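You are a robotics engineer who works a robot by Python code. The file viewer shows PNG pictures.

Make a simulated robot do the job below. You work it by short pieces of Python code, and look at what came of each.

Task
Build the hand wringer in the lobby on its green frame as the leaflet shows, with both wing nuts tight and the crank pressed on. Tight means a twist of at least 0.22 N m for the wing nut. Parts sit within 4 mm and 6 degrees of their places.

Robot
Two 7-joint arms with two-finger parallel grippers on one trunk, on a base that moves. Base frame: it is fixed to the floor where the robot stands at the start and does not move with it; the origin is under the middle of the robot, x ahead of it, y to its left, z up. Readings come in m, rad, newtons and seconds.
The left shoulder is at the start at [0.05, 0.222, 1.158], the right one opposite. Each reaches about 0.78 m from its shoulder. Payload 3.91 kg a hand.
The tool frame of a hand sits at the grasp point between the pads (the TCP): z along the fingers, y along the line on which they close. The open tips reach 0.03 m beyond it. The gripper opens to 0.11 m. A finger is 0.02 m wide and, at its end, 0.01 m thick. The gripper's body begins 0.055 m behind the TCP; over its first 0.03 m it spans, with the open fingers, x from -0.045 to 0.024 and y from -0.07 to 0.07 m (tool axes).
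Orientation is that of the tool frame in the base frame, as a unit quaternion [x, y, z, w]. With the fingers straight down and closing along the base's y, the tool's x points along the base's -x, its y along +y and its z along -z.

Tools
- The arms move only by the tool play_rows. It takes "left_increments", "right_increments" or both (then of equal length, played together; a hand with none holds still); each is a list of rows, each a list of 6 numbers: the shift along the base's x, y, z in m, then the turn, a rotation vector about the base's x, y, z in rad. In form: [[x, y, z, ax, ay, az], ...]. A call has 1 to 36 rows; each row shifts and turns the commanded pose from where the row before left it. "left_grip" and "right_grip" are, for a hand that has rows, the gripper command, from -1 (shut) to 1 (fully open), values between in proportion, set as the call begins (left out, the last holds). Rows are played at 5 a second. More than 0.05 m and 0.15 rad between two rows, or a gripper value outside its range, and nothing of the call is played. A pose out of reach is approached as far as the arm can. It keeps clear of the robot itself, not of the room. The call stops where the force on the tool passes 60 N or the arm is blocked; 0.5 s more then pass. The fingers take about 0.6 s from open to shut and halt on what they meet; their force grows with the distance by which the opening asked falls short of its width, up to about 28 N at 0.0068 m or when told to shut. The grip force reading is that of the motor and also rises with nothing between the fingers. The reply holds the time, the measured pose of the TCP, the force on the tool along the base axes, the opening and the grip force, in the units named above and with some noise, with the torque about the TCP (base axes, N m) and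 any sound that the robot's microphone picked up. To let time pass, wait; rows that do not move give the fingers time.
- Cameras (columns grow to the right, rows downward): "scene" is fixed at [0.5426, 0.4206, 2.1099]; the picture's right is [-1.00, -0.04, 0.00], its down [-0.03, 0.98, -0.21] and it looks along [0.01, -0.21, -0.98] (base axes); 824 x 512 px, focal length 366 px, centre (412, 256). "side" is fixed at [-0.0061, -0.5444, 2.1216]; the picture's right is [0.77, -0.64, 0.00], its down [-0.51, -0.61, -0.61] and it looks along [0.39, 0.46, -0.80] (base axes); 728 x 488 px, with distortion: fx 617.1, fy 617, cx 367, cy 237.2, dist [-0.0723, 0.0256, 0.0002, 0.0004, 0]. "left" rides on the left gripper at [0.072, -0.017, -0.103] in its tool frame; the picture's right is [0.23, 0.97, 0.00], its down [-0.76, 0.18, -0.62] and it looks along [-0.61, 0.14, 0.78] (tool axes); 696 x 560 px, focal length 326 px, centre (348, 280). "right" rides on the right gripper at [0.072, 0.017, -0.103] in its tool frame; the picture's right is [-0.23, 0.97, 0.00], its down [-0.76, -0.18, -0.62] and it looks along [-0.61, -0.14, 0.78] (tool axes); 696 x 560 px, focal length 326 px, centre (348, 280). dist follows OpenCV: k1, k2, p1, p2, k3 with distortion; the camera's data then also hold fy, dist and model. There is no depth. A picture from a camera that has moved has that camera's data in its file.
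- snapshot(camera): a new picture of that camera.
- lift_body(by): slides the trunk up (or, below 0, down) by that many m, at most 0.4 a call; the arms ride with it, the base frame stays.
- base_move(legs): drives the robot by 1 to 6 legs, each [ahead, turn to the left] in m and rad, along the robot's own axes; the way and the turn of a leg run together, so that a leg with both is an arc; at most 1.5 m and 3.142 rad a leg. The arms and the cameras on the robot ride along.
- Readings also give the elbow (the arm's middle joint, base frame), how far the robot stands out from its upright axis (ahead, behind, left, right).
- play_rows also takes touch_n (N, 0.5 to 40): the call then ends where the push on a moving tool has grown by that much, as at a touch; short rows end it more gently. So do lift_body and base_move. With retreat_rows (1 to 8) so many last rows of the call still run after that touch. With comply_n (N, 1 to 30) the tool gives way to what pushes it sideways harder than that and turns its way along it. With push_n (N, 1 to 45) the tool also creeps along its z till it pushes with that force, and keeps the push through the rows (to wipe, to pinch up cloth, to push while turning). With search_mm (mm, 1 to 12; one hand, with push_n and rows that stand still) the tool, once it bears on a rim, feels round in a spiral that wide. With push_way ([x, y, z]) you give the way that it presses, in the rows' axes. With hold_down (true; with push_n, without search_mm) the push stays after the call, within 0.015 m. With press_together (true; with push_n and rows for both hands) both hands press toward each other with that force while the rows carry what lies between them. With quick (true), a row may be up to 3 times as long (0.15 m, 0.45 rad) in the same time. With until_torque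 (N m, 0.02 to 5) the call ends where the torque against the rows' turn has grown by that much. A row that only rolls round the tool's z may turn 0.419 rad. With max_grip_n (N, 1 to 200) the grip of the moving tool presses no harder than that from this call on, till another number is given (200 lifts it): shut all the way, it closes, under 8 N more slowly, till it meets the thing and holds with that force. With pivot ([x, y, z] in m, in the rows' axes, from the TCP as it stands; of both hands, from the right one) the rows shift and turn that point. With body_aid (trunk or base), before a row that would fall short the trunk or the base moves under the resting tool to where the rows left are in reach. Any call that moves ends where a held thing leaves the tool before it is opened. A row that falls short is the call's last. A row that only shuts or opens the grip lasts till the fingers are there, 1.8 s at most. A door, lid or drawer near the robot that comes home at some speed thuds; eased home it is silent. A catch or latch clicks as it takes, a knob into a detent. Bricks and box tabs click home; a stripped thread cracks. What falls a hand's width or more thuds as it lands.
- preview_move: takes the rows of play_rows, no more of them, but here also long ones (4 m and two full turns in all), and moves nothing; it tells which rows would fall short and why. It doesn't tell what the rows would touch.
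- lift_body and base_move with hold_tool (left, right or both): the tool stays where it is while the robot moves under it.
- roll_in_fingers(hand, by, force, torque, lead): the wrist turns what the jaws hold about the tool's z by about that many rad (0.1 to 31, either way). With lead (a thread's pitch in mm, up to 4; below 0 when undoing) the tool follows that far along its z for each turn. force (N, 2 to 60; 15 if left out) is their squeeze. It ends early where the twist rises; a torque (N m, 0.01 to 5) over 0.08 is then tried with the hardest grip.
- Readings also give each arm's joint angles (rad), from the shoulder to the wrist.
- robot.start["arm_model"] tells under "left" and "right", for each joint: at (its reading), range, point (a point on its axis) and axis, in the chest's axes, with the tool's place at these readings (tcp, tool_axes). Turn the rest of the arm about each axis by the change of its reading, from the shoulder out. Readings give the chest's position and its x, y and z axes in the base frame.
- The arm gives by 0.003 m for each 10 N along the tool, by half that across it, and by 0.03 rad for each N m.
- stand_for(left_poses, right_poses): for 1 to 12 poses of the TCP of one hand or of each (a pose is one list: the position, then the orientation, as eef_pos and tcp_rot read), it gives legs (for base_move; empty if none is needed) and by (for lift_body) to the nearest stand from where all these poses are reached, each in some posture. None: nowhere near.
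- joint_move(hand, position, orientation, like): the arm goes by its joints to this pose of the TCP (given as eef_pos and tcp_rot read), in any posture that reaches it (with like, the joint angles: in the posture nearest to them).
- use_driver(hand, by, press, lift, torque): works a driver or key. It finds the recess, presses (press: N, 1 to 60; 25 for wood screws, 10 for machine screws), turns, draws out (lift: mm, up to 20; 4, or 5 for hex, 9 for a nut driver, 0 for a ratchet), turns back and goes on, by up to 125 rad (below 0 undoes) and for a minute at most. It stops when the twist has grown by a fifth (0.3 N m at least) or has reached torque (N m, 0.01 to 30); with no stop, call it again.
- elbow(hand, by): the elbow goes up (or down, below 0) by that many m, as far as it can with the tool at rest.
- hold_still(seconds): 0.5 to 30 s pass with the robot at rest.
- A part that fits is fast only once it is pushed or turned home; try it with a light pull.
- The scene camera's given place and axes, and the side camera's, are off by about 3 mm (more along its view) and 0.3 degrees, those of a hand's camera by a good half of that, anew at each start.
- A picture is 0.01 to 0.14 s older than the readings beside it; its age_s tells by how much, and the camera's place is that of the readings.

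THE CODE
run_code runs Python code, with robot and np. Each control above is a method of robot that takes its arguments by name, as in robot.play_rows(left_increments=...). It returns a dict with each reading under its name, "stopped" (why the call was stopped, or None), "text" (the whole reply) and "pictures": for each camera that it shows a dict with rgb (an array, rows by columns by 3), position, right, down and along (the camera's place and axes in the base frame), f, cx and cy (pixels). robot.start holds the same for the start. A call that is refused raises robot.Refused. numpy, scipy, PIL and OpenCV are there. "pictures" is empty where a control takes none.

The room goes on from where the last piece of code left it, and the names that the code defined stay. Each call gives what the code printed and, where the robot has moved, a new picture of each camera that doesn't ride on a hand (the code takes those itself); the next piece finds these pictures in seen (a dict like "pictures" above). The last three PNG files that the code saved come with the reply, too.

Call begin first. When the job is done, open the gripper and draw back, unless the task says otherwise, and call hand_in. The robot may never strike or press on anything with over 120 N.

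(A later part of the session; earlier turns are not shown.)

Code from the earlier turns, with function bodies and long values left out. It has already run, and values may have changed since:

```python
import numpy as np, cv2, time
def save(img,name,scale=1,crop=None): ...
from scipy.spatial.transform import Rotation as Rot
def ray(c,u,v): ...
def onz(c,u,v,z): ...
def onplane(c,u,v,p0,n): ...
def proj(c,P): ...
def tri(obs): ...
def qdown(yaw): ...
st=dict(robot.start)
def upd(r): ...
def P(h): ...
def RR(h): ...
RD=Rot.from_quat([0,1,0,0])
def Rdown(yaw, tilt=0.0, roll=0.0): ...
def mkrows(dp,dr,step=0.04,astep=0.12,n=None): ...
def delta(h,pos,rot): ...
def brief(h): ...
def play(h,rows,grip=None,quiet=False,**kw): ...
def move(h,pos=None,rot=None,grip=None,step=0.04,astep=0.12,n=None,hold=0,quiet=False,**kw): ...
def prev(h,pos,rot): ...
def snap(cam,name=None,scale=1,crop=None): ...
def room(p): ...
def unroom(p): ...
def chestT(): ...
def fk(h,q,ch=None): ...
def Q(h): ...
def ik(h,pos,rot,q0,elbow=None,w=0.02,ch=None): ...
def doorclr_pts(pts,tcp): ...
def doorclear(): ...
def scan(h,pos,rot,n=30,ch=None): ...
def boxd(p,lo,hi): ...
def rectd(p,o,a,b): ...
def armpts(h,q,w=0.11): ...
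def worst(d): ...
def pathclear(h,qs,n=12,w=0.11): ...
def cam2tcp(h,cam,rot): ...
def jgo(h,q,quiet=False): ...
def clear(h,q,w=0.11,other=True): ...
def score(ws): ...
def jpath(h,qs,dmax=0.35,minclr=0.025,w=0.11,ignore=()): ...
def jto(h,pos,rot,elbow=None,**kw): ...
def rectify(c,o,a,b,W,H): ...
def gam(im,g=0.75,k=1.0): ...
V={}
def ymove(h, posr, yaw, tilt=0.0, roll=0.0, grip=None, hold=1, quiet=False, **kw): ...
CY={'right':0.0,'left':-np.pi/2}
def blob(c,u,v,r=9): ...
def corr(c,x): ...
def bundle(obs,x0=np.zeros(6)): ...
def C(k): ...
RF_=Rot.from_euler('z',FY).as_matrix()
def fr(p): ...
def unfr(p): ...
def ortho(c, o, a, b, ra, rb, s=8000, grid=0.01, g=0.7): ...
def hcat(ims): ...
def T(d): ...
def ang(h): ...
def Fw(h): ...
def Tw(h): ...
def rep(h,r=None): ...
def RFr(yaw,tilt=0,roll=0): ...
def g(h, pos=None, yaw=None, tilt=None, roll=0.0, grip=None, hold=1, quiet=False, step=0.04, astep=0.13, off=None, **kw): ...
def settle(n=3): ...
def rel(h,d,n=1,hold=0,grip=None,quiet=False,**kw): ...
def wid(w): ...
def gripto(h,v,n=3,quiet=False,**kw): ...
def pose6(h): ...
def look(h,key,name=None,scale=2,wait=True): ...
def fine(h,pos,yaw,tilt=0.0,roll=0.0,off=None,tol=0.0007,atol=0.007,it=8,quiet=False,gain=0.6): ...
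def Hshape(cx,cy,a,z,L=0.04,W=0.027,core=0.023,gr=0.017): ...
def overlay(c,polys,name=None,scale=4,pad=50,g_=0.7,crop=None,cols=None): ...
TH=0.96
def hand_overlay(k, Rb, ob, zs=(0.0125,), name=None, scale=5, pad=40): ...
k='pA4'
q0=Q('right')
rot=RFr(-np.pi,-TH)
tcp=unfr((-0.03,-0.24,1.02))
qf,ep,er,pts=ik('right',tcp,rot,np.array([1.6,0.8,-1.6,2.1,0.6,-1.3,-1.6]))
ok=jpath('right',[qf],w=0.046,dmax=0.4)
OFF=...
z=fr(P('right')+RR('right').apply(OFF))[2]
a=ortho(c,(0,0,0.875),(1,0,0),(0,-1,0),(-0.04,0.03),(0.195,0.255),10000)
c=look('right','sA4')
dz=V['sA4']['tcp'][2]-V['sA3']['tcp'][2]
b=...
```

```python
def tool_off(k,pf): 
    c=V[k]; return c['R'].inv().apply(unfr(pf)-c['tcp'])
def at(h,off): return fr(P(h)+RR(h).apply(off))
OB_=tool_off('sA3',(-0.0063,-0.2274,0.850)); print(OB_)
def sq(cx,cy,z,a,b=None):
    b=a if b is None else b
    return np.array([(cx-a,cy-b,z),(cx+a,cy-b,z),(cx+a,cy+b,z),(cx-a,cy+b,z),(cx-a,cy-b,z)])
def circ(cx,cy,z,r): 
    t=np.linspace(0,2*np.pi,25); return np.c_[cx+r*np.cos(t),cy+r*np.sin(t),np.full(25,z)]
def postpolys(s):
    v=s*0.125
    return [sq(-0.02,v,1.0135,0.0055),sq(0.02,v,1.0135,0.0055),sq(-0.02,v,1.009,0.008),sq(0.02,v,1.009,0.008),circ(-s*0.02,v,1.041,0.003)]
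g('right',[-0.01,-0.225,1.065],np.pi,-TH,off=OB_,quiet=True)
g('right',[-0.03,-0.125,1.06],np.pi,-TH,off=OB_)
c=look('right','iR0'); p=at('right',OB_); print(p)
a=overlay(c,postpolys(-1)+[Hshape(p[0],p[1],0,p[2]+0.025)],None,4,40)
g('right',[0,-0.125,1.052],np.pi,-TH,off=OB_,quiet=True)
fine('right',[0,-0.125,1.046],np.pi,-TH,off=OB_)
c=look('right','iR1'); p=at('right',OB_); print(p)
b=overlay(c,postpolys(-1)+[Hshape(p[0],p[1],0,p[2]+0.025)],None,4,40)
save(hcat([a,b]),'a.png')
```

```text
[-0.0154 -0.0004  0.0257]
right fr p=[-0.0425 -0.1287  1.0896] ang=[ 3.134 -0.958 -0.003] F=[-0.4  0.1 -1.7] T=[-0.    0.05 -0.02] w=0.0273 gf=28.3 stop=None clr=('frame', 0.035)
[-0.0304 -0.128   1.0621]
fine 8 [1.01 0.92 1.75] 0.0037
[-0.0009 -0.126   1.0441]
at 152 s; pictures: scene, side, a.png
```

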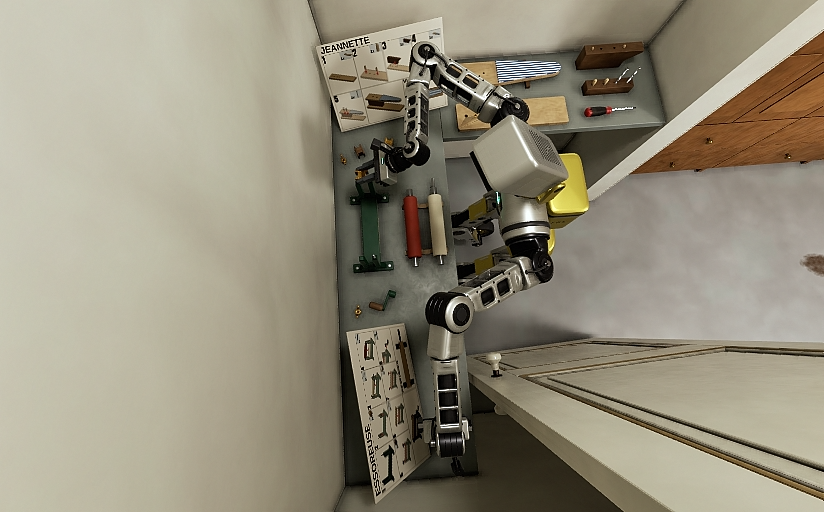

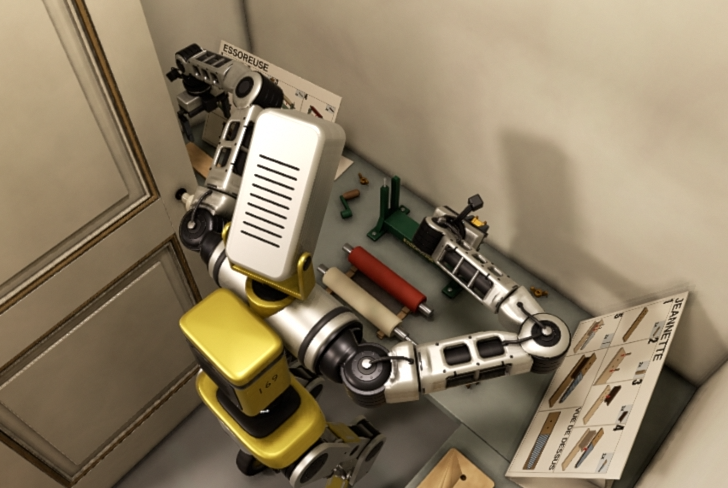

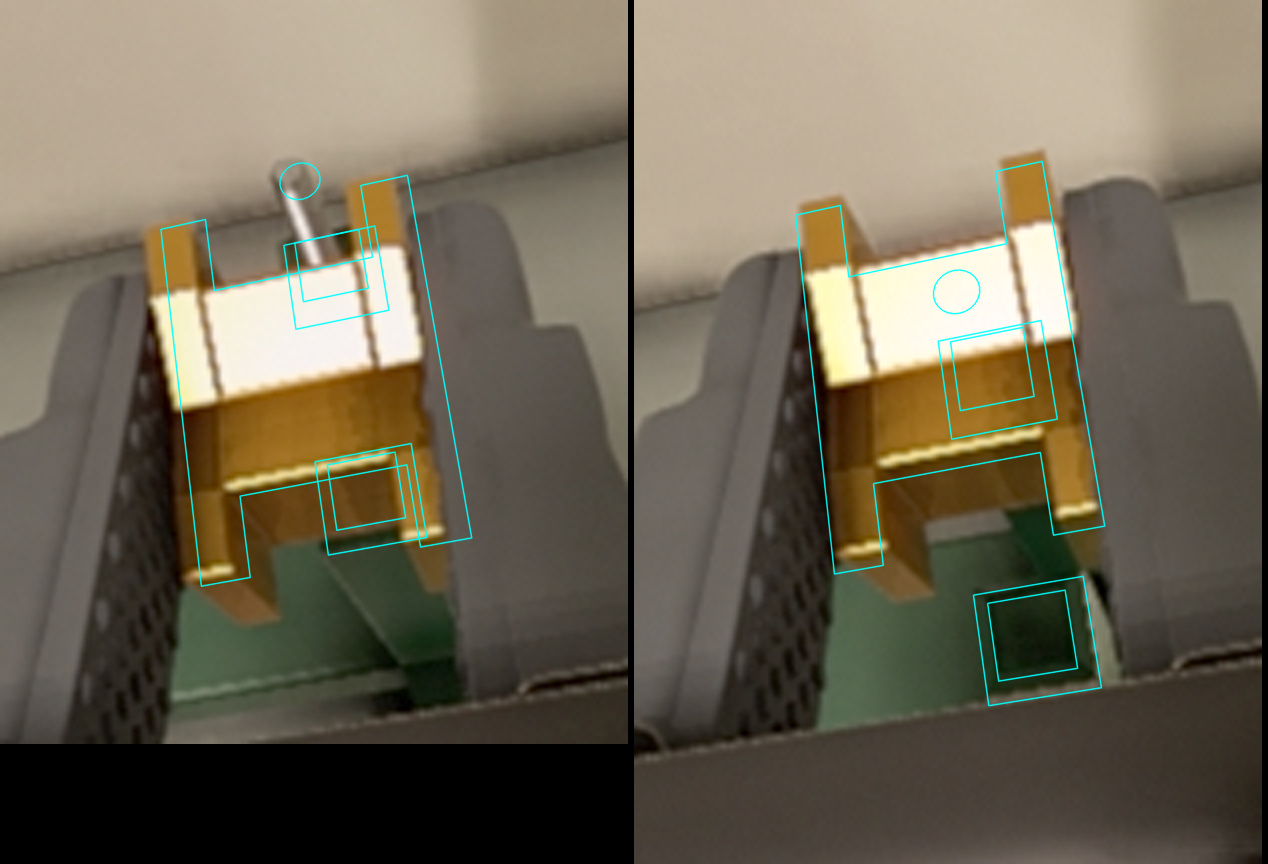

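```python
for k,c in V.items():
    Rc=np.c_[c['right'],c['down'],c['along']]
    Rt=c['R'].as_matrix().T@Rc
    if k=='b1': Rt0=Rt
    print(k,np.round(c['R'].inv().apply(np.array(c['position'])-c['tcp'])*1000,1),np.round(Rot.from_matrix(Rt@Rt0.T).as_rotvec()*1000,1),c['age_s'])
for i in range(4):
    r=upd(robot.hold_still(seconds=0.5)); c=snap('right'); print(P('right'),st['right_tcp_rot'],c['position'],c['along'])
```

```text
b1 [  73.2   16.1 -103.7] [-0.  0. -0.] 0.019
b2 [  71.5   17.1 -103.7] [ 3.1 -1.8 -2.3] 0.03
f1 [  72.8   17.8 -102.9] [ 4.1 -0.7  0.9] 0.039
f2 [  72.7   18.  -103.5] [ 4.5  1.6 -0.1] 0.019
f3 [  72.3   16.8 -103.4] [ 7.2 -0.6  0.2] 0.031
bar1 [  71.4  -16.9 -103.2] [   5.5   -4.6 -456.4] 0.032
f4 [  72.2   17.2 -102.4] [3.8 0.9 1.3] 0.049
f5 [  71.9   17.4 -103.7] [ 3.9  4.3 -1.3] 0.019
f6 [  71.8   18.5 -103.1] [5.8 2.2 1.3] 0.023
pA [  71.6   17.2 -102.6] [2.1 0.8 1.6] 0.023
pA2 [  72.8   16.  -103. ] [2.8 1.2 0.2] 0.046
pA3 [  73.1   16.8 -103.6] [4.1 0.7 1.1] 0.02
pA4 [  72.2   17.4 -103. ] [4.3 1.2 0.9] 0.045
sA [  74.1   16.6 -103.7] [ 4.3 -0.7 -0.9] 0.021
sA2 [  72.9   18.1 -102.7] [ 2.2 -1.   1.3] 0.04
sA3 [  73.3   17.4 -103.3] [ 6.7  0.7 -0.8] 0.037
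sA4 [  71.9   16.5 -102.2] [ 5.4  2.1 -0. ] 0.047
iR0 [  73.5   15.5 -102.9] [ 2.8  0.6 -0.8] 0.032
iR1 [  73.9   17.9 -101.8] [ 3.1 -1.1  1.6] 0.024
[ 0.7037 -0.0524  1.0716] [0.886, 0.052, 0.46, -0.027] [ 0.6653 -0.075   1.1906] [ 0.2706  0.1747 -0.9467]
[ 0.7037 -0.0524  1.0716] [0.886, 0.052, 0.46, -0.027] [ 0.6653 -0.0749  1.1906] [ 0.2706  0.1748 -0.9467]
[ 0.7037 -0.0524  1.0716] [0.886, 0.052, 0.46, -0.027] [ 0.6653 -0.0749  1.1906] [ 0.2706  0.1747 -0.9467]
[ 0.7037 -0.0524  1.0716] [0.886, 0.052, 0.46, -0.027] [ 0.6653 -0.0749  1.1906] [ 0.2706  0.1747 -0.9467]
at 154 s; pictures: scene, side
```

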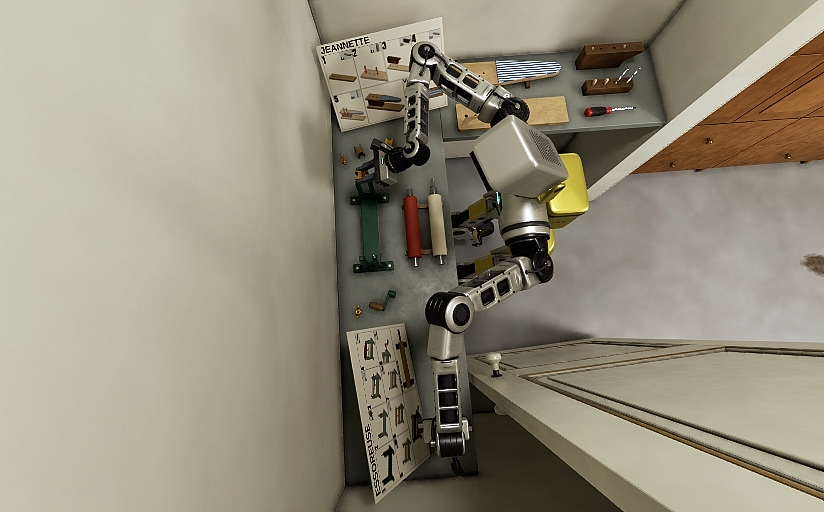

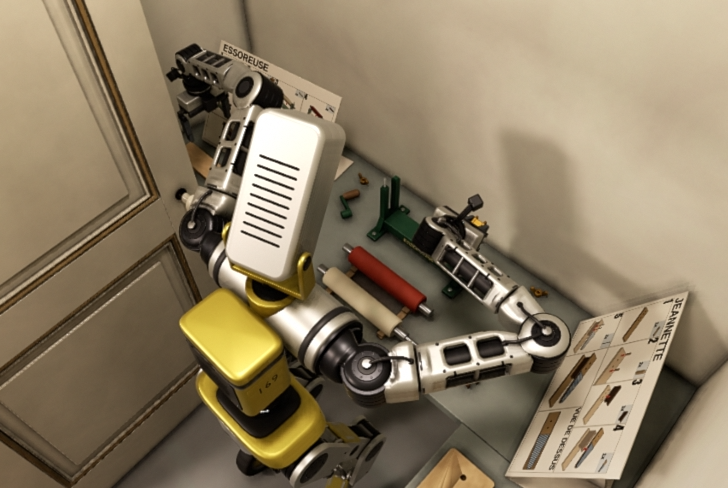

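```python
def gray(c): return cv2.cvtColor(c['rgb'],cv2.COLOR_RGB2GRAY).astype(np.float32)
def shift(c0,c1,box):
    x0,y0,x1,y1=box; a=gray(c0)[y0:y1,x0:x1]; b=gray(c1)[y0:y1,x0:x1]
    W=np.eye(2,3,dtype=np.float32)
    _,W=cv2.findTransformECC(a,b,W,cv2.MOTION_TRANSLATION,(3,100,1e-5),None,3); return W[:,2]
rel('right',[0,0,0.008],hold=1,quiet=True)
c0=look('right','t0','a.png',1.5)
X=unfr((0.0879,-0.2857,0.86)); uv=proj(c0,X); print(uv)
box=(int(uv[0])-25,int(uv[1])-22,int(uv[0])+25,int(uv[1])+22)
J=np.array([(proj(c0,X-RF_@d)-uv) for d in np.eye(3)[:2]*0.001]).T
cum=np.zeros(3); p0=fr(P('right'))
for d in [(0,.5,0),(0,.5,0),(0,.5,0),(0,.5,0),(0,-.5,0),(0,-.5,0),(0,-.5,0),(0,-.5,0),(1,0,0),(1,0,0),(-1,0,0),(-1,0,0)]:
    rel('right',np.array(d)/1000,hold=1,quiet=True); cum+=d; c=look('right','t1')
    s=shift(c0,c,box); ap=lambda s_: np.round(np.linalg.solve(J,s_),1)
    print('cmd',cum[:2],'img',ap(s),'campose',ap(proj(c,X)-uv),'tcp',ap(proj(c0,X-(P('right')-unfr(p0)))-uv),np.round((fr(P('right'))-p0)*1000,1),np.round((fr(c['position'])-fr(c0['position']))*1000,1))
```

```text
[522.0928 213.488 ]
cmd [0.  0.5] img [-1.1  0.3] campose [-1.5 -0.8] tcp [ 0.4 -0.1] [ 0.8 -0.5 -1. ] [-1.2  0.4  2.3]
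cmd [0. 1.] img [-0.6  0.9] campose [-1.5  1.8] tcp [0.  2.7] [ 0.8  1.9 -1.9] [-1.2  2.6  2.1]
cmd [0.  1.5] img [-0.5  2.3] campose [-0.8  2.1] tcp [0.6 2.8] [ 1.2  2.2 -1.4] [-0.1  3.2  1.8]
cmd [0. 2.] img [-0.5  2.1] campose [-0.8  1.8] tcp [0.6 2.6] [ 1.2  2.1 -1.3] [-0.1  3.   1.9]
cmd [0.  1.5] img [-0.6  2.2] campose [-0.8  1.9] tcp [0.6 2.6] [ 1.2  2.1 -1.3] [-0.1  3.1  1.9]
cmd [0. 1.] img [-0.2  0.8] campose [-0.3  1.2] tcp [-0.8  1.2] [-0.7  1.1 -0.3] [0.3 1.4 2. ]
cmd [0.  0.5] img [-0.2  0.9] campose [-0.3  1.3] tcp [-0.8  1.3] [-0.7  1.2 -0.3] [0.3 1.5 2. ]
cmd [0. 0.] img [-0.2  0.9] campose [-0.3  1.3] tcp [-0.8  1.3] [-0.7  1.2 -0.3] [0.3 1.5 2. ]
cmd [1. 0.] img [1.3 0.6] campose [0.9 0.1] tcp [2.2 1.6] [2.1 1.8 0.3] [1.5 1.2 1.6]
cmd [2. 0.] img [1.3 0.5] campose [0.8 0.1] tcp [2.2 1.7] [2.  1.9 0.3] [1.4 1.2 1.6]
cmd [1. 0.] img [0.7 0.3] campose [-0.9  1.7] tcp [2.9 0.5] [2.3 1.1 1.5] [-0.4  2.8  3.2]
cmd [0. 0.] img [0.6 0.4] campose [-0.9  1.8] tcp [2.8 0.6] [2.3 1.1 1.4] [-0.4  2.8  3.1]
at 167 s; pictures: scene, side, a.png
```

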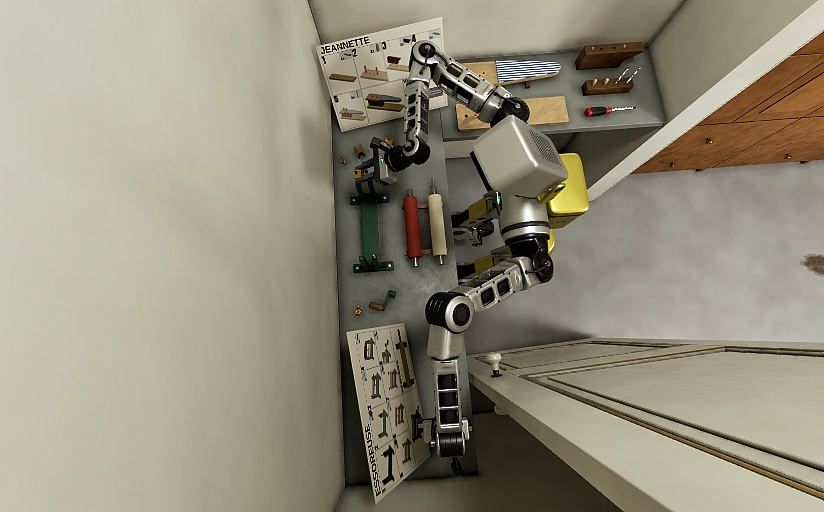

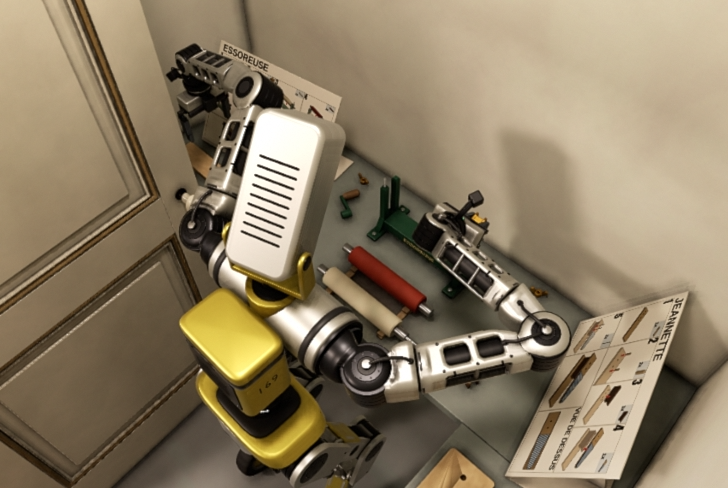

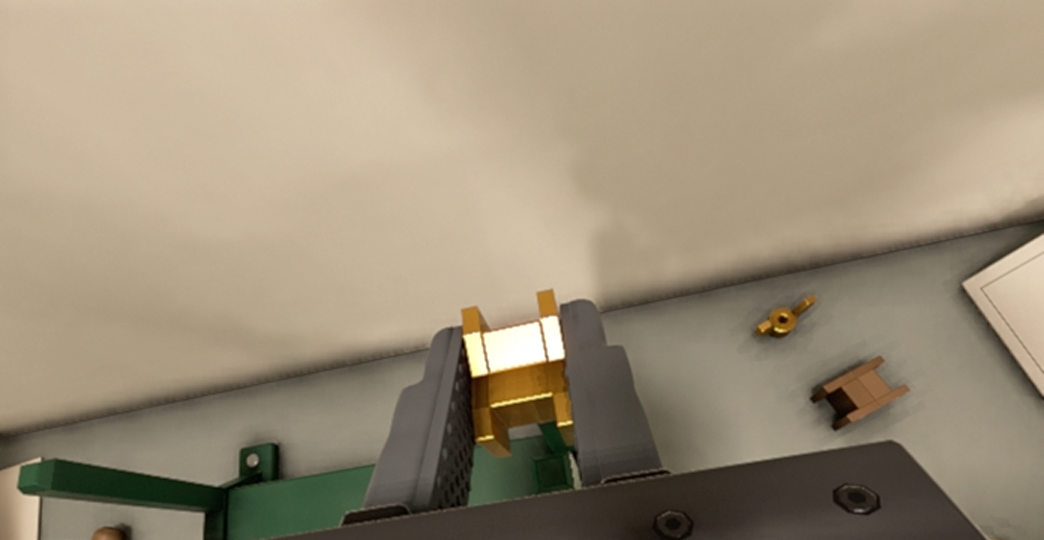

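```python
CT={'right':np.mean([c['R'].inv().apply(np.array(c['position'])-c['tcp']) for k,c in V.items() if c.get('hand','right')=='right'],0),'left':np.array([0.072,-0.017,-0.103])}
RC={'right':Rot.from_matrix([c['R'].as_matrix().T@np.c_[c['right'],c['down'],c['along']] for k,c in V.items() if c.get('hand','right')=='right']).mean()}
RC['left']=Rot.from_matrix(V['bar1']['R'].as_matrix().T@np.c_[V['bar1']['right'],V['bar1']['down'],V['bar1']['along']])
print(CT)
def fuse(h,c=None):
    if c is None: c=snap(h)
    R1=RR(h); R2=Rot.from_matrix(np.c_[c['right'],c['down'],c['along']])*RC[h].inv()
    R=Rot.from_quat([R1.as_quat(),R2.as_quat()]).mean()
    p=0.5*(P(h)+np.array(c['position'])-R.apply(CT[h]))
    return p,R
def look(h,key,name=None,scale=2,wait=True):
    if wait: settle(1)
    c=snap(h); p,R=fuse(h,c); c=dict(c); c['tcp']=p; c['R']=R; c['hand']=h
    M=(R*RC[h]).as_matrix(); c['position']=p+R.apply(CT[h]); c['right'],c['down'],c['along']=M.T
    V[key]=c; st[h+'_eef_pos']=p; st[h+'_tcp_rot']=R.as_quat()
    if name: save(gam(c['rgb'][:360],0.8),name,scale)
    return C(key)
def fine(h,pos,yaw,tilt=0.0,roll=0.0,off=None,tol=0.0009,atol=0.007,it=5,quiet=False,gain=0.7):
    o=np.zeros(3) if off is None else np.array(off,float)
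    for i in range(it+1):
        p,R=fuse(h)
        e=np.array(pos)-fr(p+R.apply(o)); dr=(RFr(yaw,tilt,roll)*R.inv()).as_rotvec(); ea=np.linalg.norm(dr)
        if (np.abs(e[:2]).max()<tol and abs(e[2])<2*tol and ea<atol) or i==it: break
        if ea<atol: dr=dr*0
        dp=RF_@e*gain-np.cross(dr*gain,R.apply(o))
        play(h,mkrows(dp,dr*gain)+[[0.0]*6]*2,None,True)
    st[h+'_eef_pos']=p; st[h+'_tcp_rot']=R.as_quat()
    if not quiet: print('fine',i,np.round(e*1000,2),round(ea,4))
def bear(h,s=0.6):
    upd(robot.hold_still(seconds=s)); return np.array(st[h+'_mean force'])@RF_
print(OB_); OB_=np.array([-0.0150,0.0,0.0259])
g('right',[0,-0.125,1.03],np.pi,-TH,off=OB_,quiet=True,step=0.008,touch_n=5)
fine('right',[0,-0.125,1.021],np.pi,-TH,off=OB_)
c=look('right','iR2'); p=at('right',OB_); print(p,bear('right'))
a=overlay(c,postpolys(-1)+[Hshape(p[0],p[1],0,p[2]+0.025)],None,4,40)
rel('right',[0,0,-0.022],n=11,hold=1,touch_n=5)
c=look('right','iR3'); p=at('right',OB_); print(p,bear('right'))
b=overlay(c,postpolys(-1)+[Hshape(p[0],p[1],0,p[2]+0.025)],None,4,40)
save(hcat([a,b]),'a.png')
```

```text
{'right': array([ 0.0725,  0.0171, -0.103 ]), 'left': array([ 0.072, -0.017, -0.103])}
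[-0.0154 -0.0004  0.0257]
fine 5 [-0.36 -0.11  1.38] 0.0031
[ 0.0002 -0.1249  1.0196] [ 0.0392  0.0759 -1.25  ]
right fr p=[-0.0119 -0.1241  1.0245] ang=[ 3.141 -0.958 -0.   ] F=[-0.7 -1.3 -1.5] T=[0.   0.03 0.01] w=0.0273 gf=28.0 stop=None clr=('frame', -0.012)
[ 0.0009 -0.1246  0.9978] [ 0.2227  0.0944 -1.17  ]
at 176 s; pictures: scene, side, a.png
```

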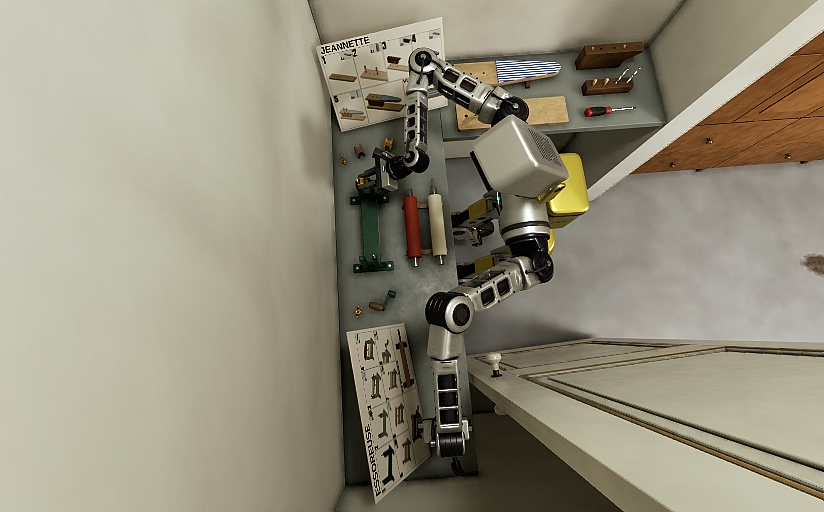

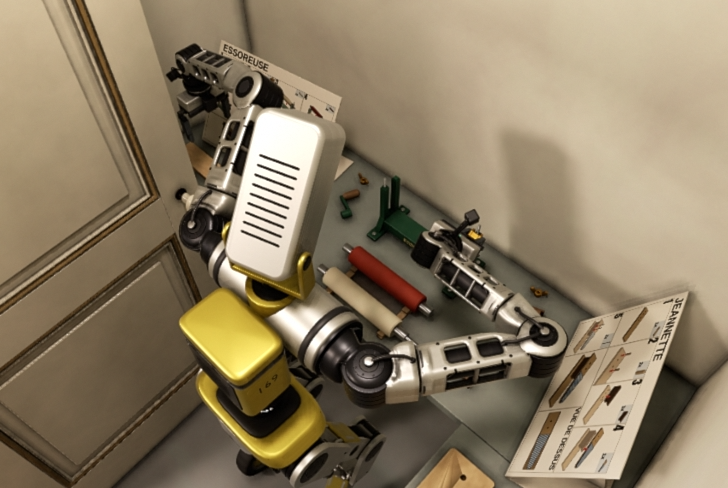

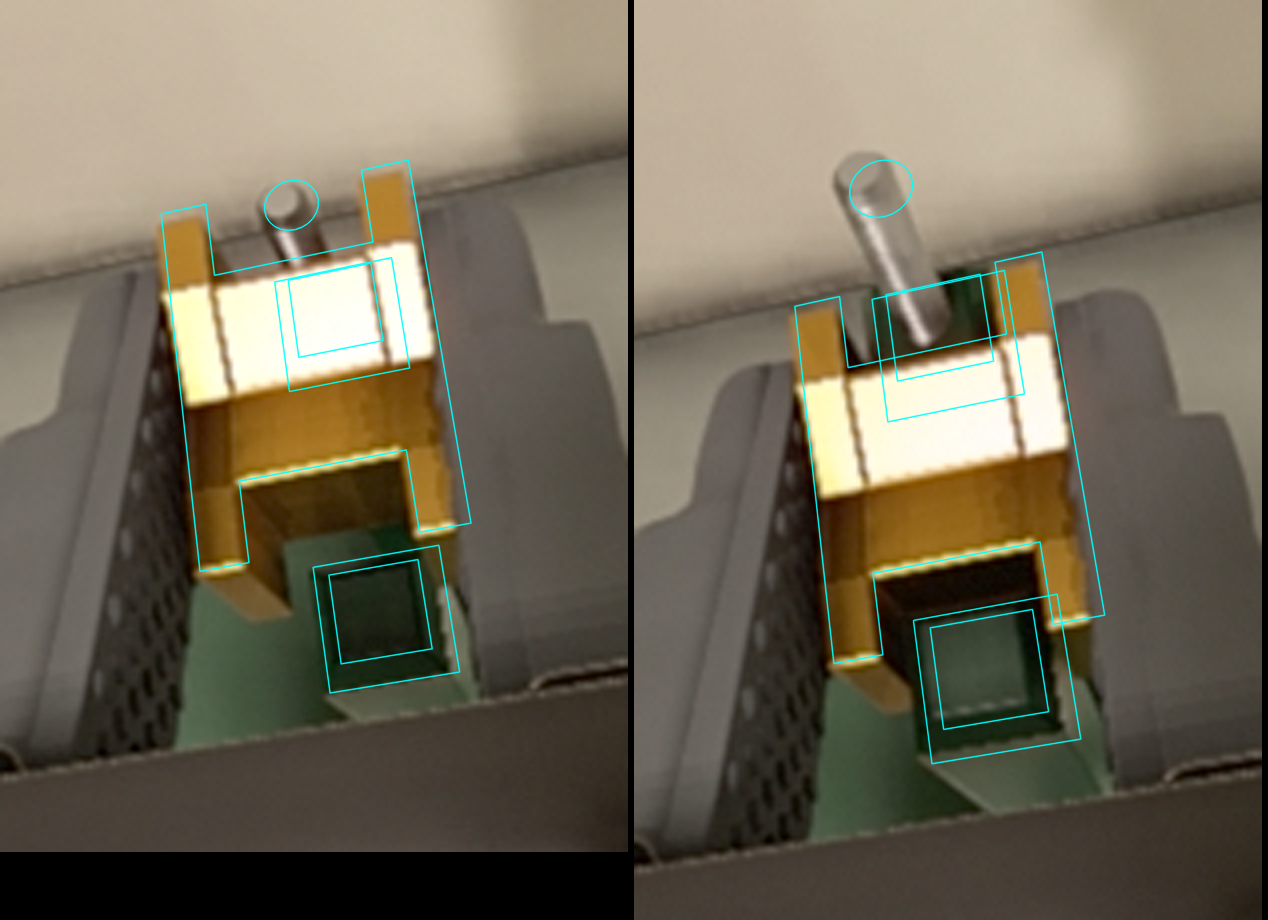

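```python
def slide_down(h,off,zmin,w0,tn=5,seg=0.02):
    for i in range(20):
        z=at(h,off)[2]; d=min(seg,z-zmin)
        if d<0.001: break
        r=rel(h,[0,0,-d],n=max(2,int(d/0.003)),hold=0,touch_n=tn,quiet=True); stopped=r['stopped']
        F=bear(h)-w0; print(at(h,off),np.round(F,1),'STOP' if stopped else '')
        if stopped: return True
        if np.abs(F[:2]).max()>1.2: rel(h,np.r_[np.clip(F[:2]*0.0002,-0.001,0.001),0],hold=1,quiet=True)
    return False
slide_down('right',OB_,0.893,np.array([0,0,-1.2]))
c=look('right','iR4','a.png',1.5)
```

```text
[-0.0002 -0.1246  0.9788] [ 0.   0.2 -0.1] 
[-0.0001 -0.1248  0.9581] [-0.5  0.4  0.1] 
[ 0.0003 -0.1256  0.9393] [-0.3 -0.1 -0.2] 
[ 0.0002 -0.1257  0.9204] [0.1 2.7 0.8] 
right fr p=[-0.0127 -0.1254  0.9265] ang=[ 3.141 -0.958 -0.   ] F=[-0.7 -0.6 -0.1] T=[ 0.03  0.02 -0.03] w=0.0273 gf=28.4 stop=stopped in row 6 (right hand): the force on the tool changed by as much as was asked; the commanded pose now lies on the row's line, as far along as the tool got clr=('frame', -0.012)
   >> stopped in row 6 (right hand): the force on the tool changed by as much as was asked; the commanded pose now lies on the row's line, as far along as the tool got
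[-0.0002 -0.1255  0.8993] [ 0.2 -0.   1.4] STOP
at 189 s; pictures: scene, side, a.png
```

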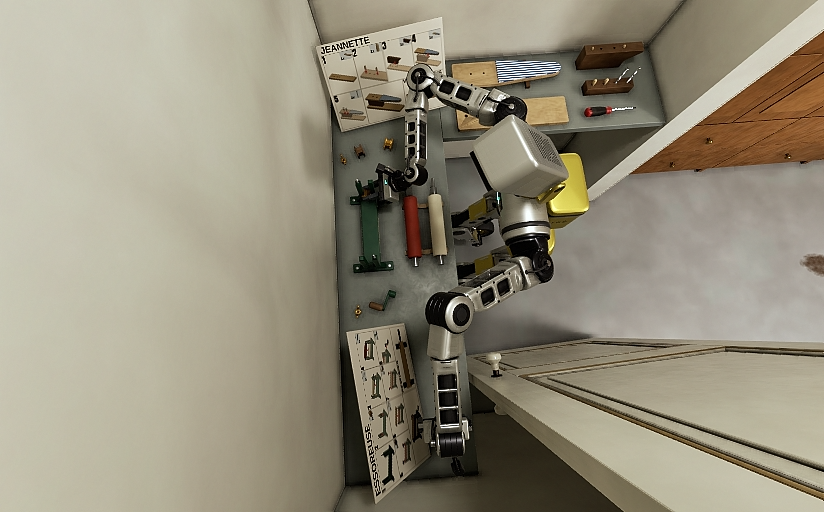

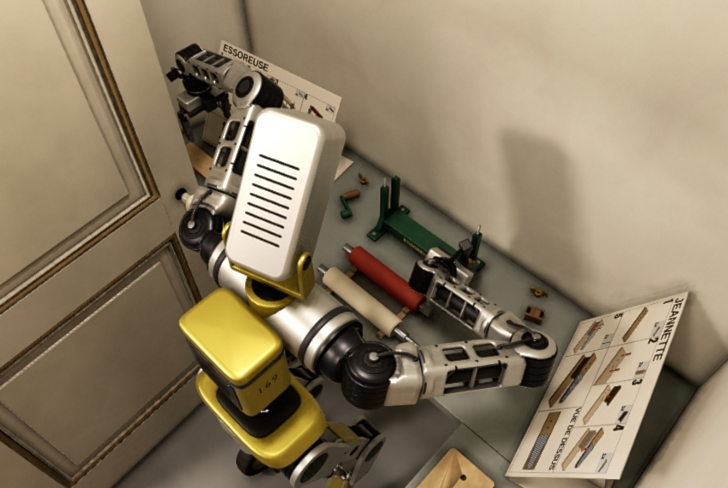

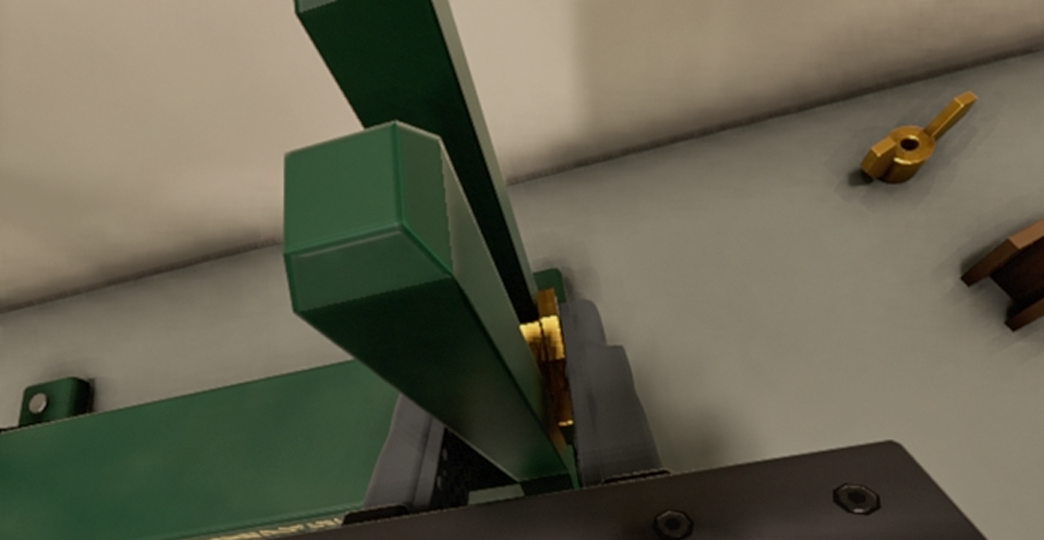

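```python
gripto('right',wid(0.046),3,quiet=True)
rel('right',[-0.04,0,0.05],n=5,touch_n=5,quiet=True)
rel('right',[-0.04,0,0.04],n=2,hold=1)
c=look('right','chk1'); a=overlay(c,[Hshape(0,-0.125,0,0.925)],None,4,60)
def path_ok(h,poses,w=0.046):
    q=Q(h); out=[]
    for pos,yaw,tilt in poses:
        q,ep,er,pts=ik(h,unfr(pos),RFr(yaw,tilt),q); out.append((round(ep,4),np.round(q,2),worst(clear(h,q,w))))
        print(out[-1])
BB=(-0.0830,-0.3337,1.29)
path_ok('right',[((-0.09,-0.25,1.02),np.pi,-0.4),((-0.085,-0.30,1.0),2.2,0),((BB[0],BB[1],0.95),BB[2],0),((BB[0],BB[1],0.885),BB[2],0)])
g('right',[-0.09,-0.25,1.02],np.pi,-0.4,quiet=True)
g('right',[-0.085,-0.30,1.0],2.2,0,quiet=True)
g('right',[BB[0],BB[1],0.93],BB[2],0)
c=look('right','pB'); b=overlay(c,[Hshape(*BB,0.875)],None,4,60)
save(hcat([a,b]),'a.png')
```

```text
right fr p=[-0.0932 -0.123   1.0173] ang=[ 3.147 -0.958 -0.001] F=[ 0.1 -0.2  0. ] T=[ 0.02  0.04 -0.02] w=0.0463 gf=0.1 stop=None clr=('frame', 0.028)
(np.float64(0.0), array([ 1.62,  1.16, -1.46,  2.25,  1.33, -1.49, -2.06]), ('frame', 0.074))
(np.float64(0.0), array([ 1.6 ,  1.12, -1.48,  1.9 ,  1.62, -1.67, -1.42]), ('leafJ', 0.079))
(np.float64(0.0), array([ 1.5 ,  1.18, -1.53,  1.86,  1.54, -1.55, -0.62]), ('table', 0.063))
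(np.float64(0.0), array([ 1.38,  1.16, -1.6 ,  1.83,  1.45, -1.4 , -0.62]), ('table', -0.002))
right fr p=[-0.0821 -0.3332  0.9288] ang=[ 1.288 -0.003 -0.003] F=[-0.1  0.4  0.9] T=[-0.04 -0.02  0.02] w=0.0463 gf=0.0 stop=None clr=('table', 0.042)
at 201 s; pictures: scene, side, a.png
```

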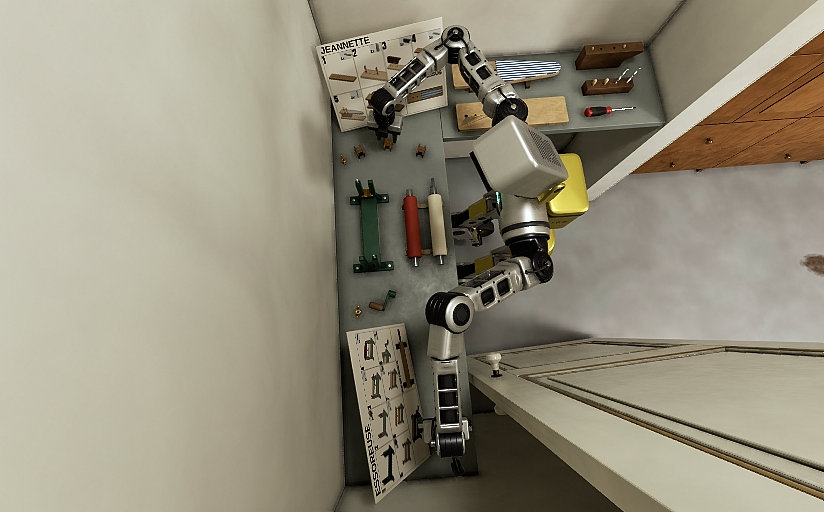

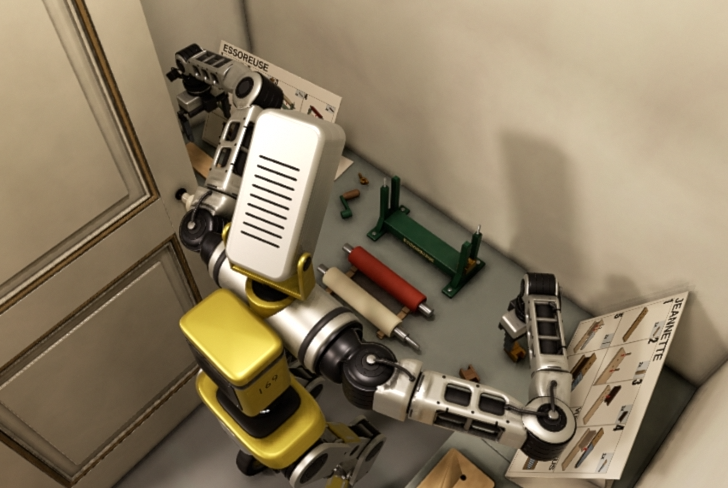

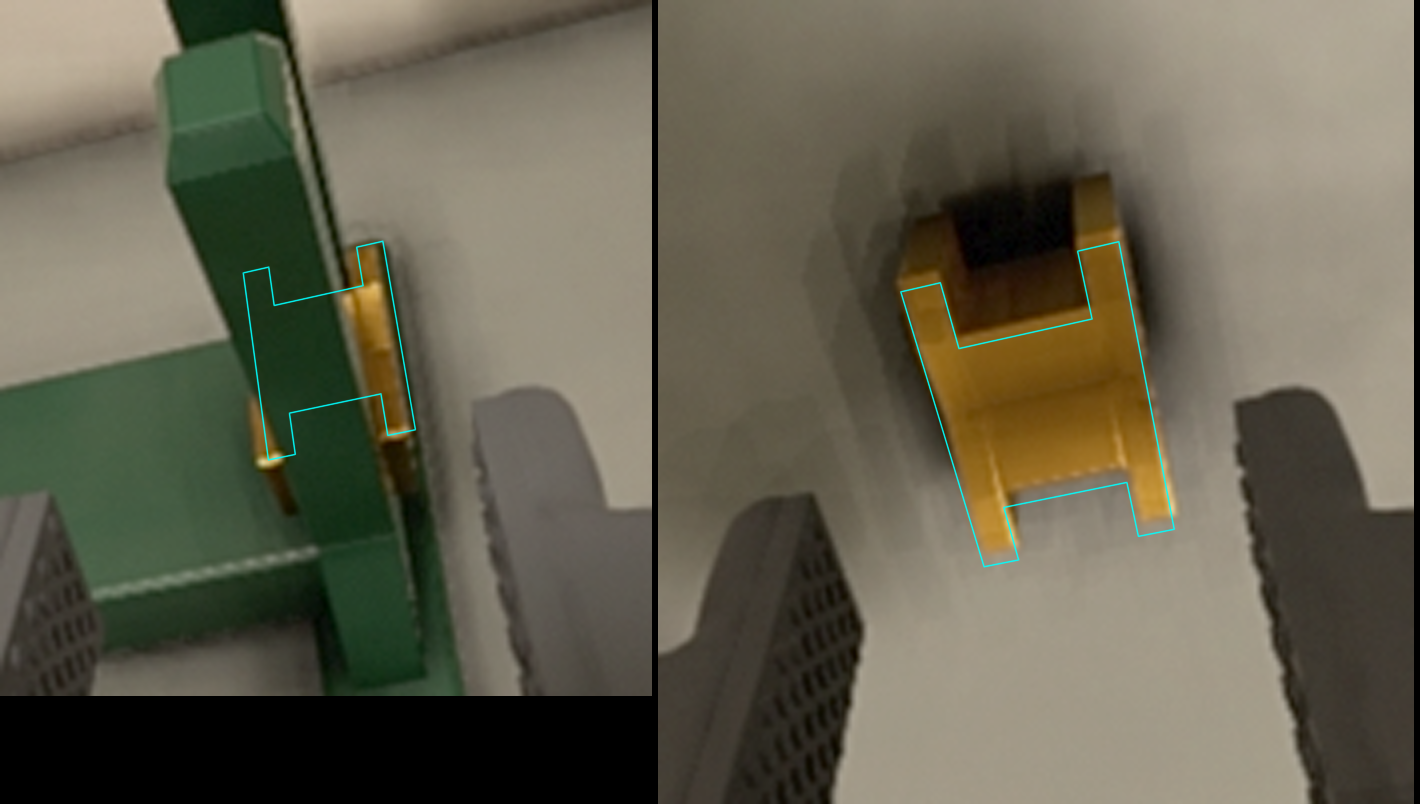

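```python
def pick_vert(B,zt=0.885,h='right'):
    fine(h,[B[0],B[1],0.905],B[2],tol=0.001,it=3)
    z=fr(P(h))[2]; rel(h,[0,0,zt-z],n=4,hold=1,touch_n=5,quiet=True)
    gripto(h,-1,4)
BB=(-0.0833,-0.3347,1.29)
pick_vert(BB)
rel('right',[0,0,0.06],n=3,quiet=True)
g('right',[-0.05,-0.27,0.97],2.2,0,quiet=True)
g('right',[-0.02,-0.24,0.97],np.pi,0,quiet=True)
g('right',[-0.005,-0.228,0.90],np.pi,0,quiet=True)
fine('right',[-0.005,-0.228,0.895],np.pi,tol=0.001,it=3)
rel('right',[0,0,-0.016],n=8,touch_n=3)
gripto('right',wid(0.046),3)
rel('right',[0,0,0.04],n=2,quiet=True)
g('right',[-0.010,-0.228,0.905],np.pi,-TH,off=OFF)
c=look('right','sB2')
save(ortho(c,(0,0,0.875),(1,0,0),(0,-1,0),(-0.04,0.03),(0.195,0.255),10000),'a.png')
```

```text
fine 3 [0.22 1.21 0.1 ] 0.0046
right fr p=[-0.0841 -0.3351  0.8852] ang=[ 1.29  -0.001 -0.004] F=[-0.5 -0.5 -0.4] T=[ 0.01 -0.01  0.02] w=0.0271 gf=27.9 stop=None clr=('table', -0.002)
fine 2 [-0.93  0.65  0.34] 0.005
right fr p=[-0.003  -0.2285  0.8857] ang=[ 3.143 -0.002 -0.004] F=[ 0.4 -1.   0.2] T=[-0.03 -0.05  0.  ] w=0.0271 gf=28.4 stop=stopped in row 8 (right hand): the force on the tool changed by as much as was asked; the commanded pose now lies on the row's line, as far along as the tool got clr=('table', -0.002)
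   >> stopped in row 8 (right hand): the force on the tool changed by as much as was asked; the commanded pose now lies on the row's line, as far along as the tool got
right fr p=[-0.0035 -0.2297  0.884 ] ang=[ 3.141 -0.002 -0.004] F=[-0.3 -0.2  0.4] T=[-0.01  0.03 -0.02] w=0.0463 gf=0.1 stop=None clr=('table', -0.003)
right fr p=[-0.0257 -0.2261  0.9154] ang=[ 3.144 -0.962  0.002] F=[-0.9  0.   0.2] T=[ 0.02 -0.01  0.01] w=0.0463 gf=0.0 stop=None clr=('frame', 0.029)
at 220 s; pictures: scene, side, a.png
```

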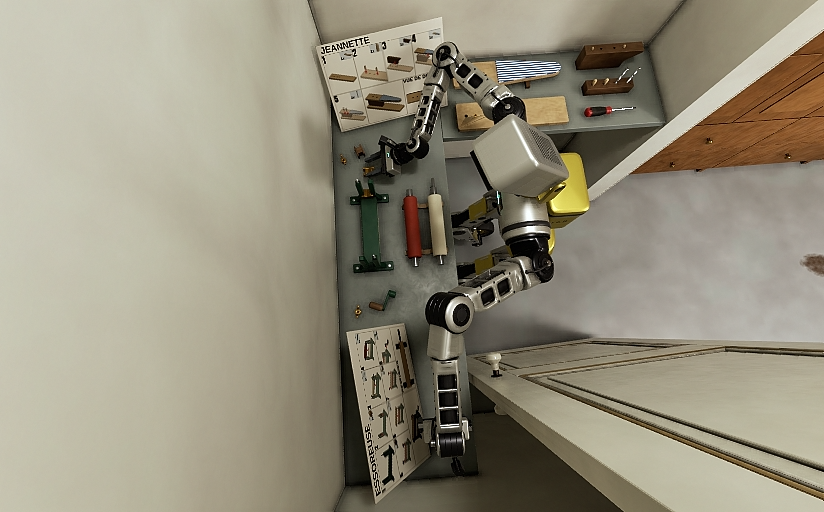

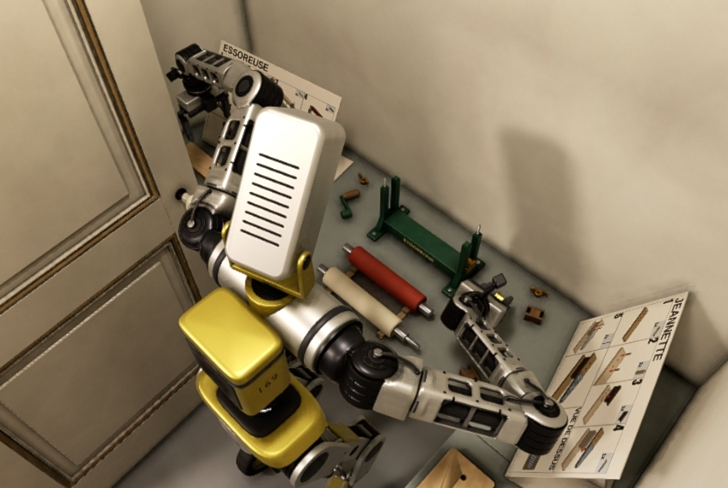

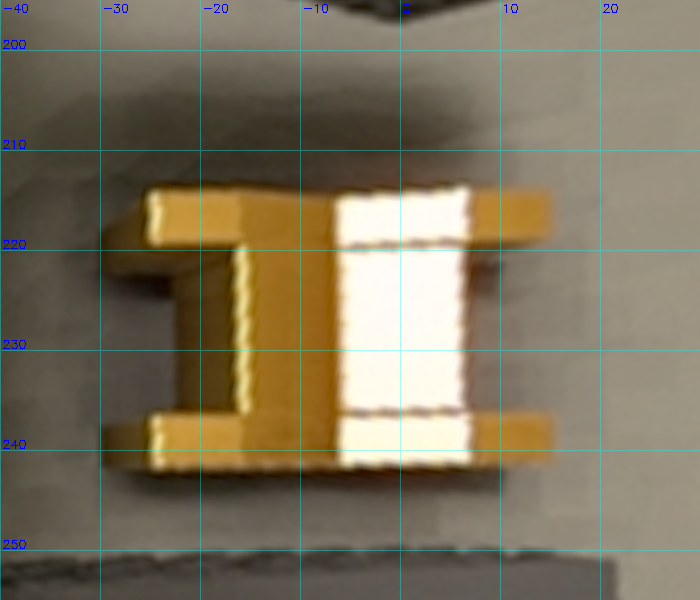

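```python
g('right',[-0.0055,-0.2278,0.882],np.pi,-TH,off=OFF,quiet=True)
fine('right',[-0.0055,-0.2278,0.880],np.pi,-TH,off=OFF,tol=0.001,it=3)
z=at('right',OFF)[2]
rel('right',[0,0,0.8685-z],n=4,hold=1,touch_n=4,quiet=True)
gripto('right',-1,4)
c=look('right','sB3'); print(at('right',OFF))
a=ortho(c,(0,0,0.875),(1,0,0),(0,-1,0),(-0.04,0.03),(0.195,0.255),10000)
OB_=tool_off('sB3',(-0.005,-0.2278,0.850)); OB_[1]=0; print(OB_)
rel('right',[0,0,0.04],n=3,quiet=True)
g('right',[-0.01,-0.225,1.07],np.pi,-TH,off=OB_,quiet=True)
g('right',[0.0,0.125,1.07],np.pi,-TH,off=OB_)
g('right',[0.0,0.125,1.05],np.pi,-TH,off=OB_,quiet=True)
c=look('right','iL0'); p=at('right',OB_); print(p)
b=overlay(c,postpolys(1)+[Hshape(p[0],p[1],0,p[2]+0.025)],None,4,40)
save(hcat([a,b]),'a.png')
```

```text
fine 1 [-0.82 -0.2   0.37] 0.0043
right fr p=[-0.0211 -0.2278  0.8787] ang=[ 3.144 -0.96   0.006] F=[ 0.1 -0.2 -0.7] T=[-0.01  0.02 -0.02] w=0.0272 gf=27.7 stop=None clr=('table', -0.0)
[-0.0055 -0.2282  0.8685]
[-0.0149  0.      0.029 ]
right fr p=[-0.0134  0.1266  1.1014] ang=[ 3.139 -0.962  0.002] F=[-0.4 -0.2 -0.9] T=[-0.02  0.04  0.03] w=0.0272 gf=28.5 stop=None clr=('frame', 0.048)
[-0.0006  0.1253  1.049 ]
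at 231 s; pictures: scene, side, a.png
```

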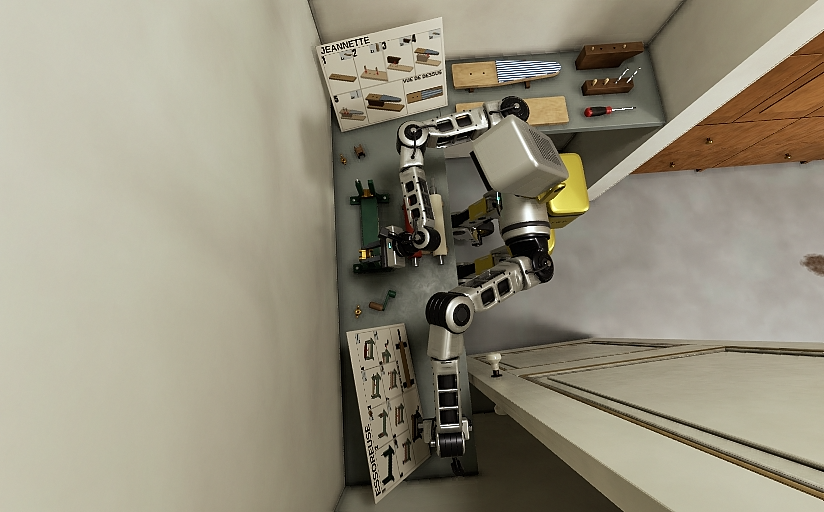

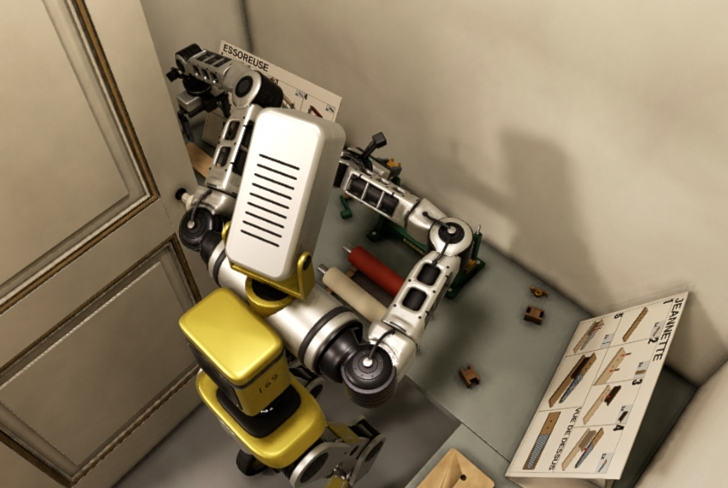

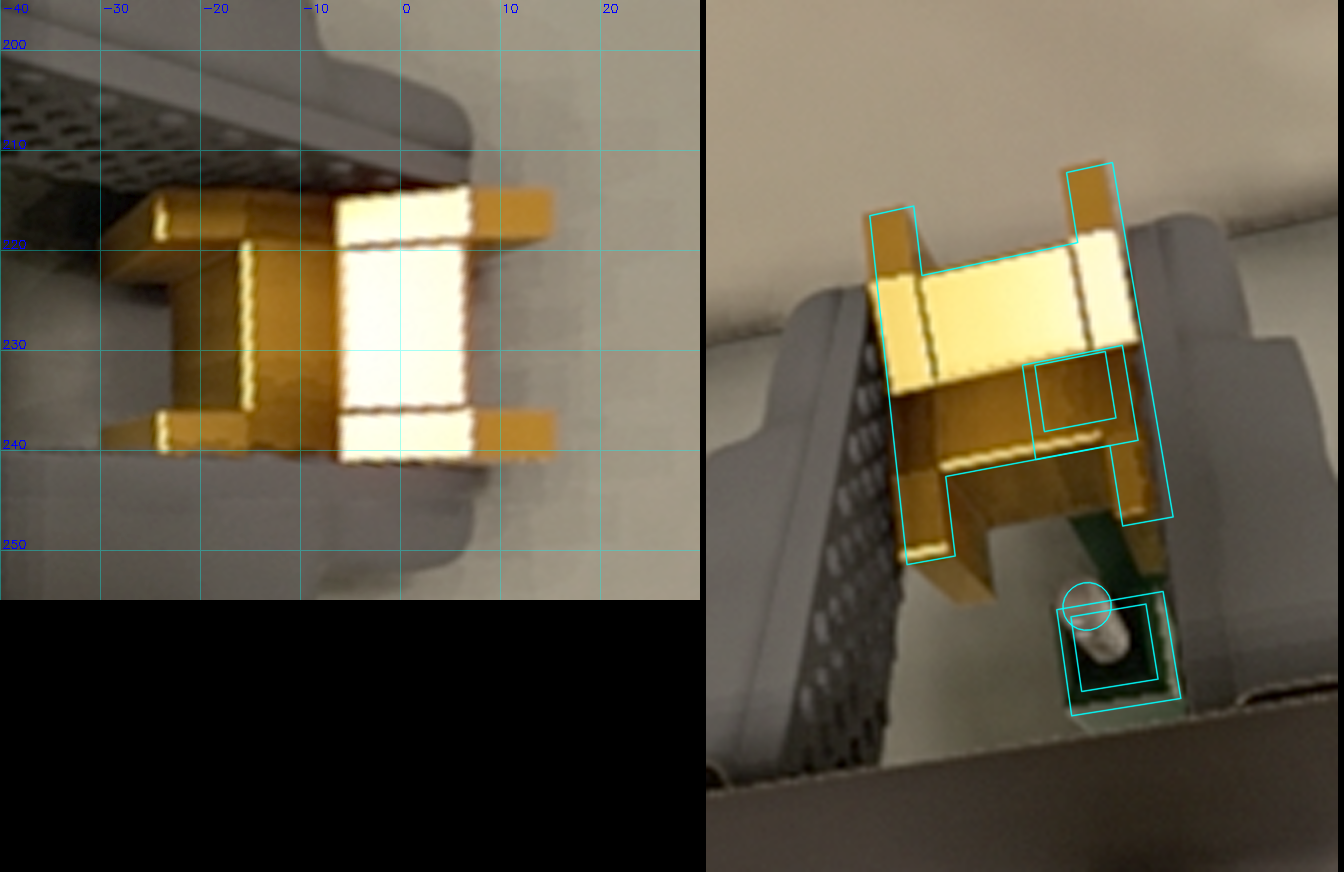

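```python
g('right',[0,0.125,1.025],np.pi,-TH,off=OB_,quiet=True,step=0.006,touch_n=5)
fine('right',[0,0.125,1.021],np.pi,-TH,off=OB_,it=3)
slide_down('right',OB_,0.935,np.array([0,0,-1.2]))
c=look('right','iL1','a.png',1.5); rep('right')
```

```text
fine 2 [-0.39  0.02 -0.24] 0.0019
[0.0009 0.1249 1.0022] [-0.2  0.1 -0.1] 
[0.0008 0.1247 0.9833] [-0.1 -0.  -0.2] 
[0.     0.125  0.9628] [-0.6 -0.   0.1] 
[-0.0003  0.1249  0.9427] [-0.1 -0.1 -0.3] 
[-0.      0.1245  0.9334] [-0.2  0.6 -0.4] 
right fr p=[-0.0147  0.1246  0.9627] ang=[ 3.141 -0.961 -0.002] F=[ 0.2  0.6 -1.4] T=[-0.02  0.    0.03] w=0.0272 gf=28.1 stop=None clr=('frame', -0.012)
at 245 s; pictures: scene, side, a.png
```

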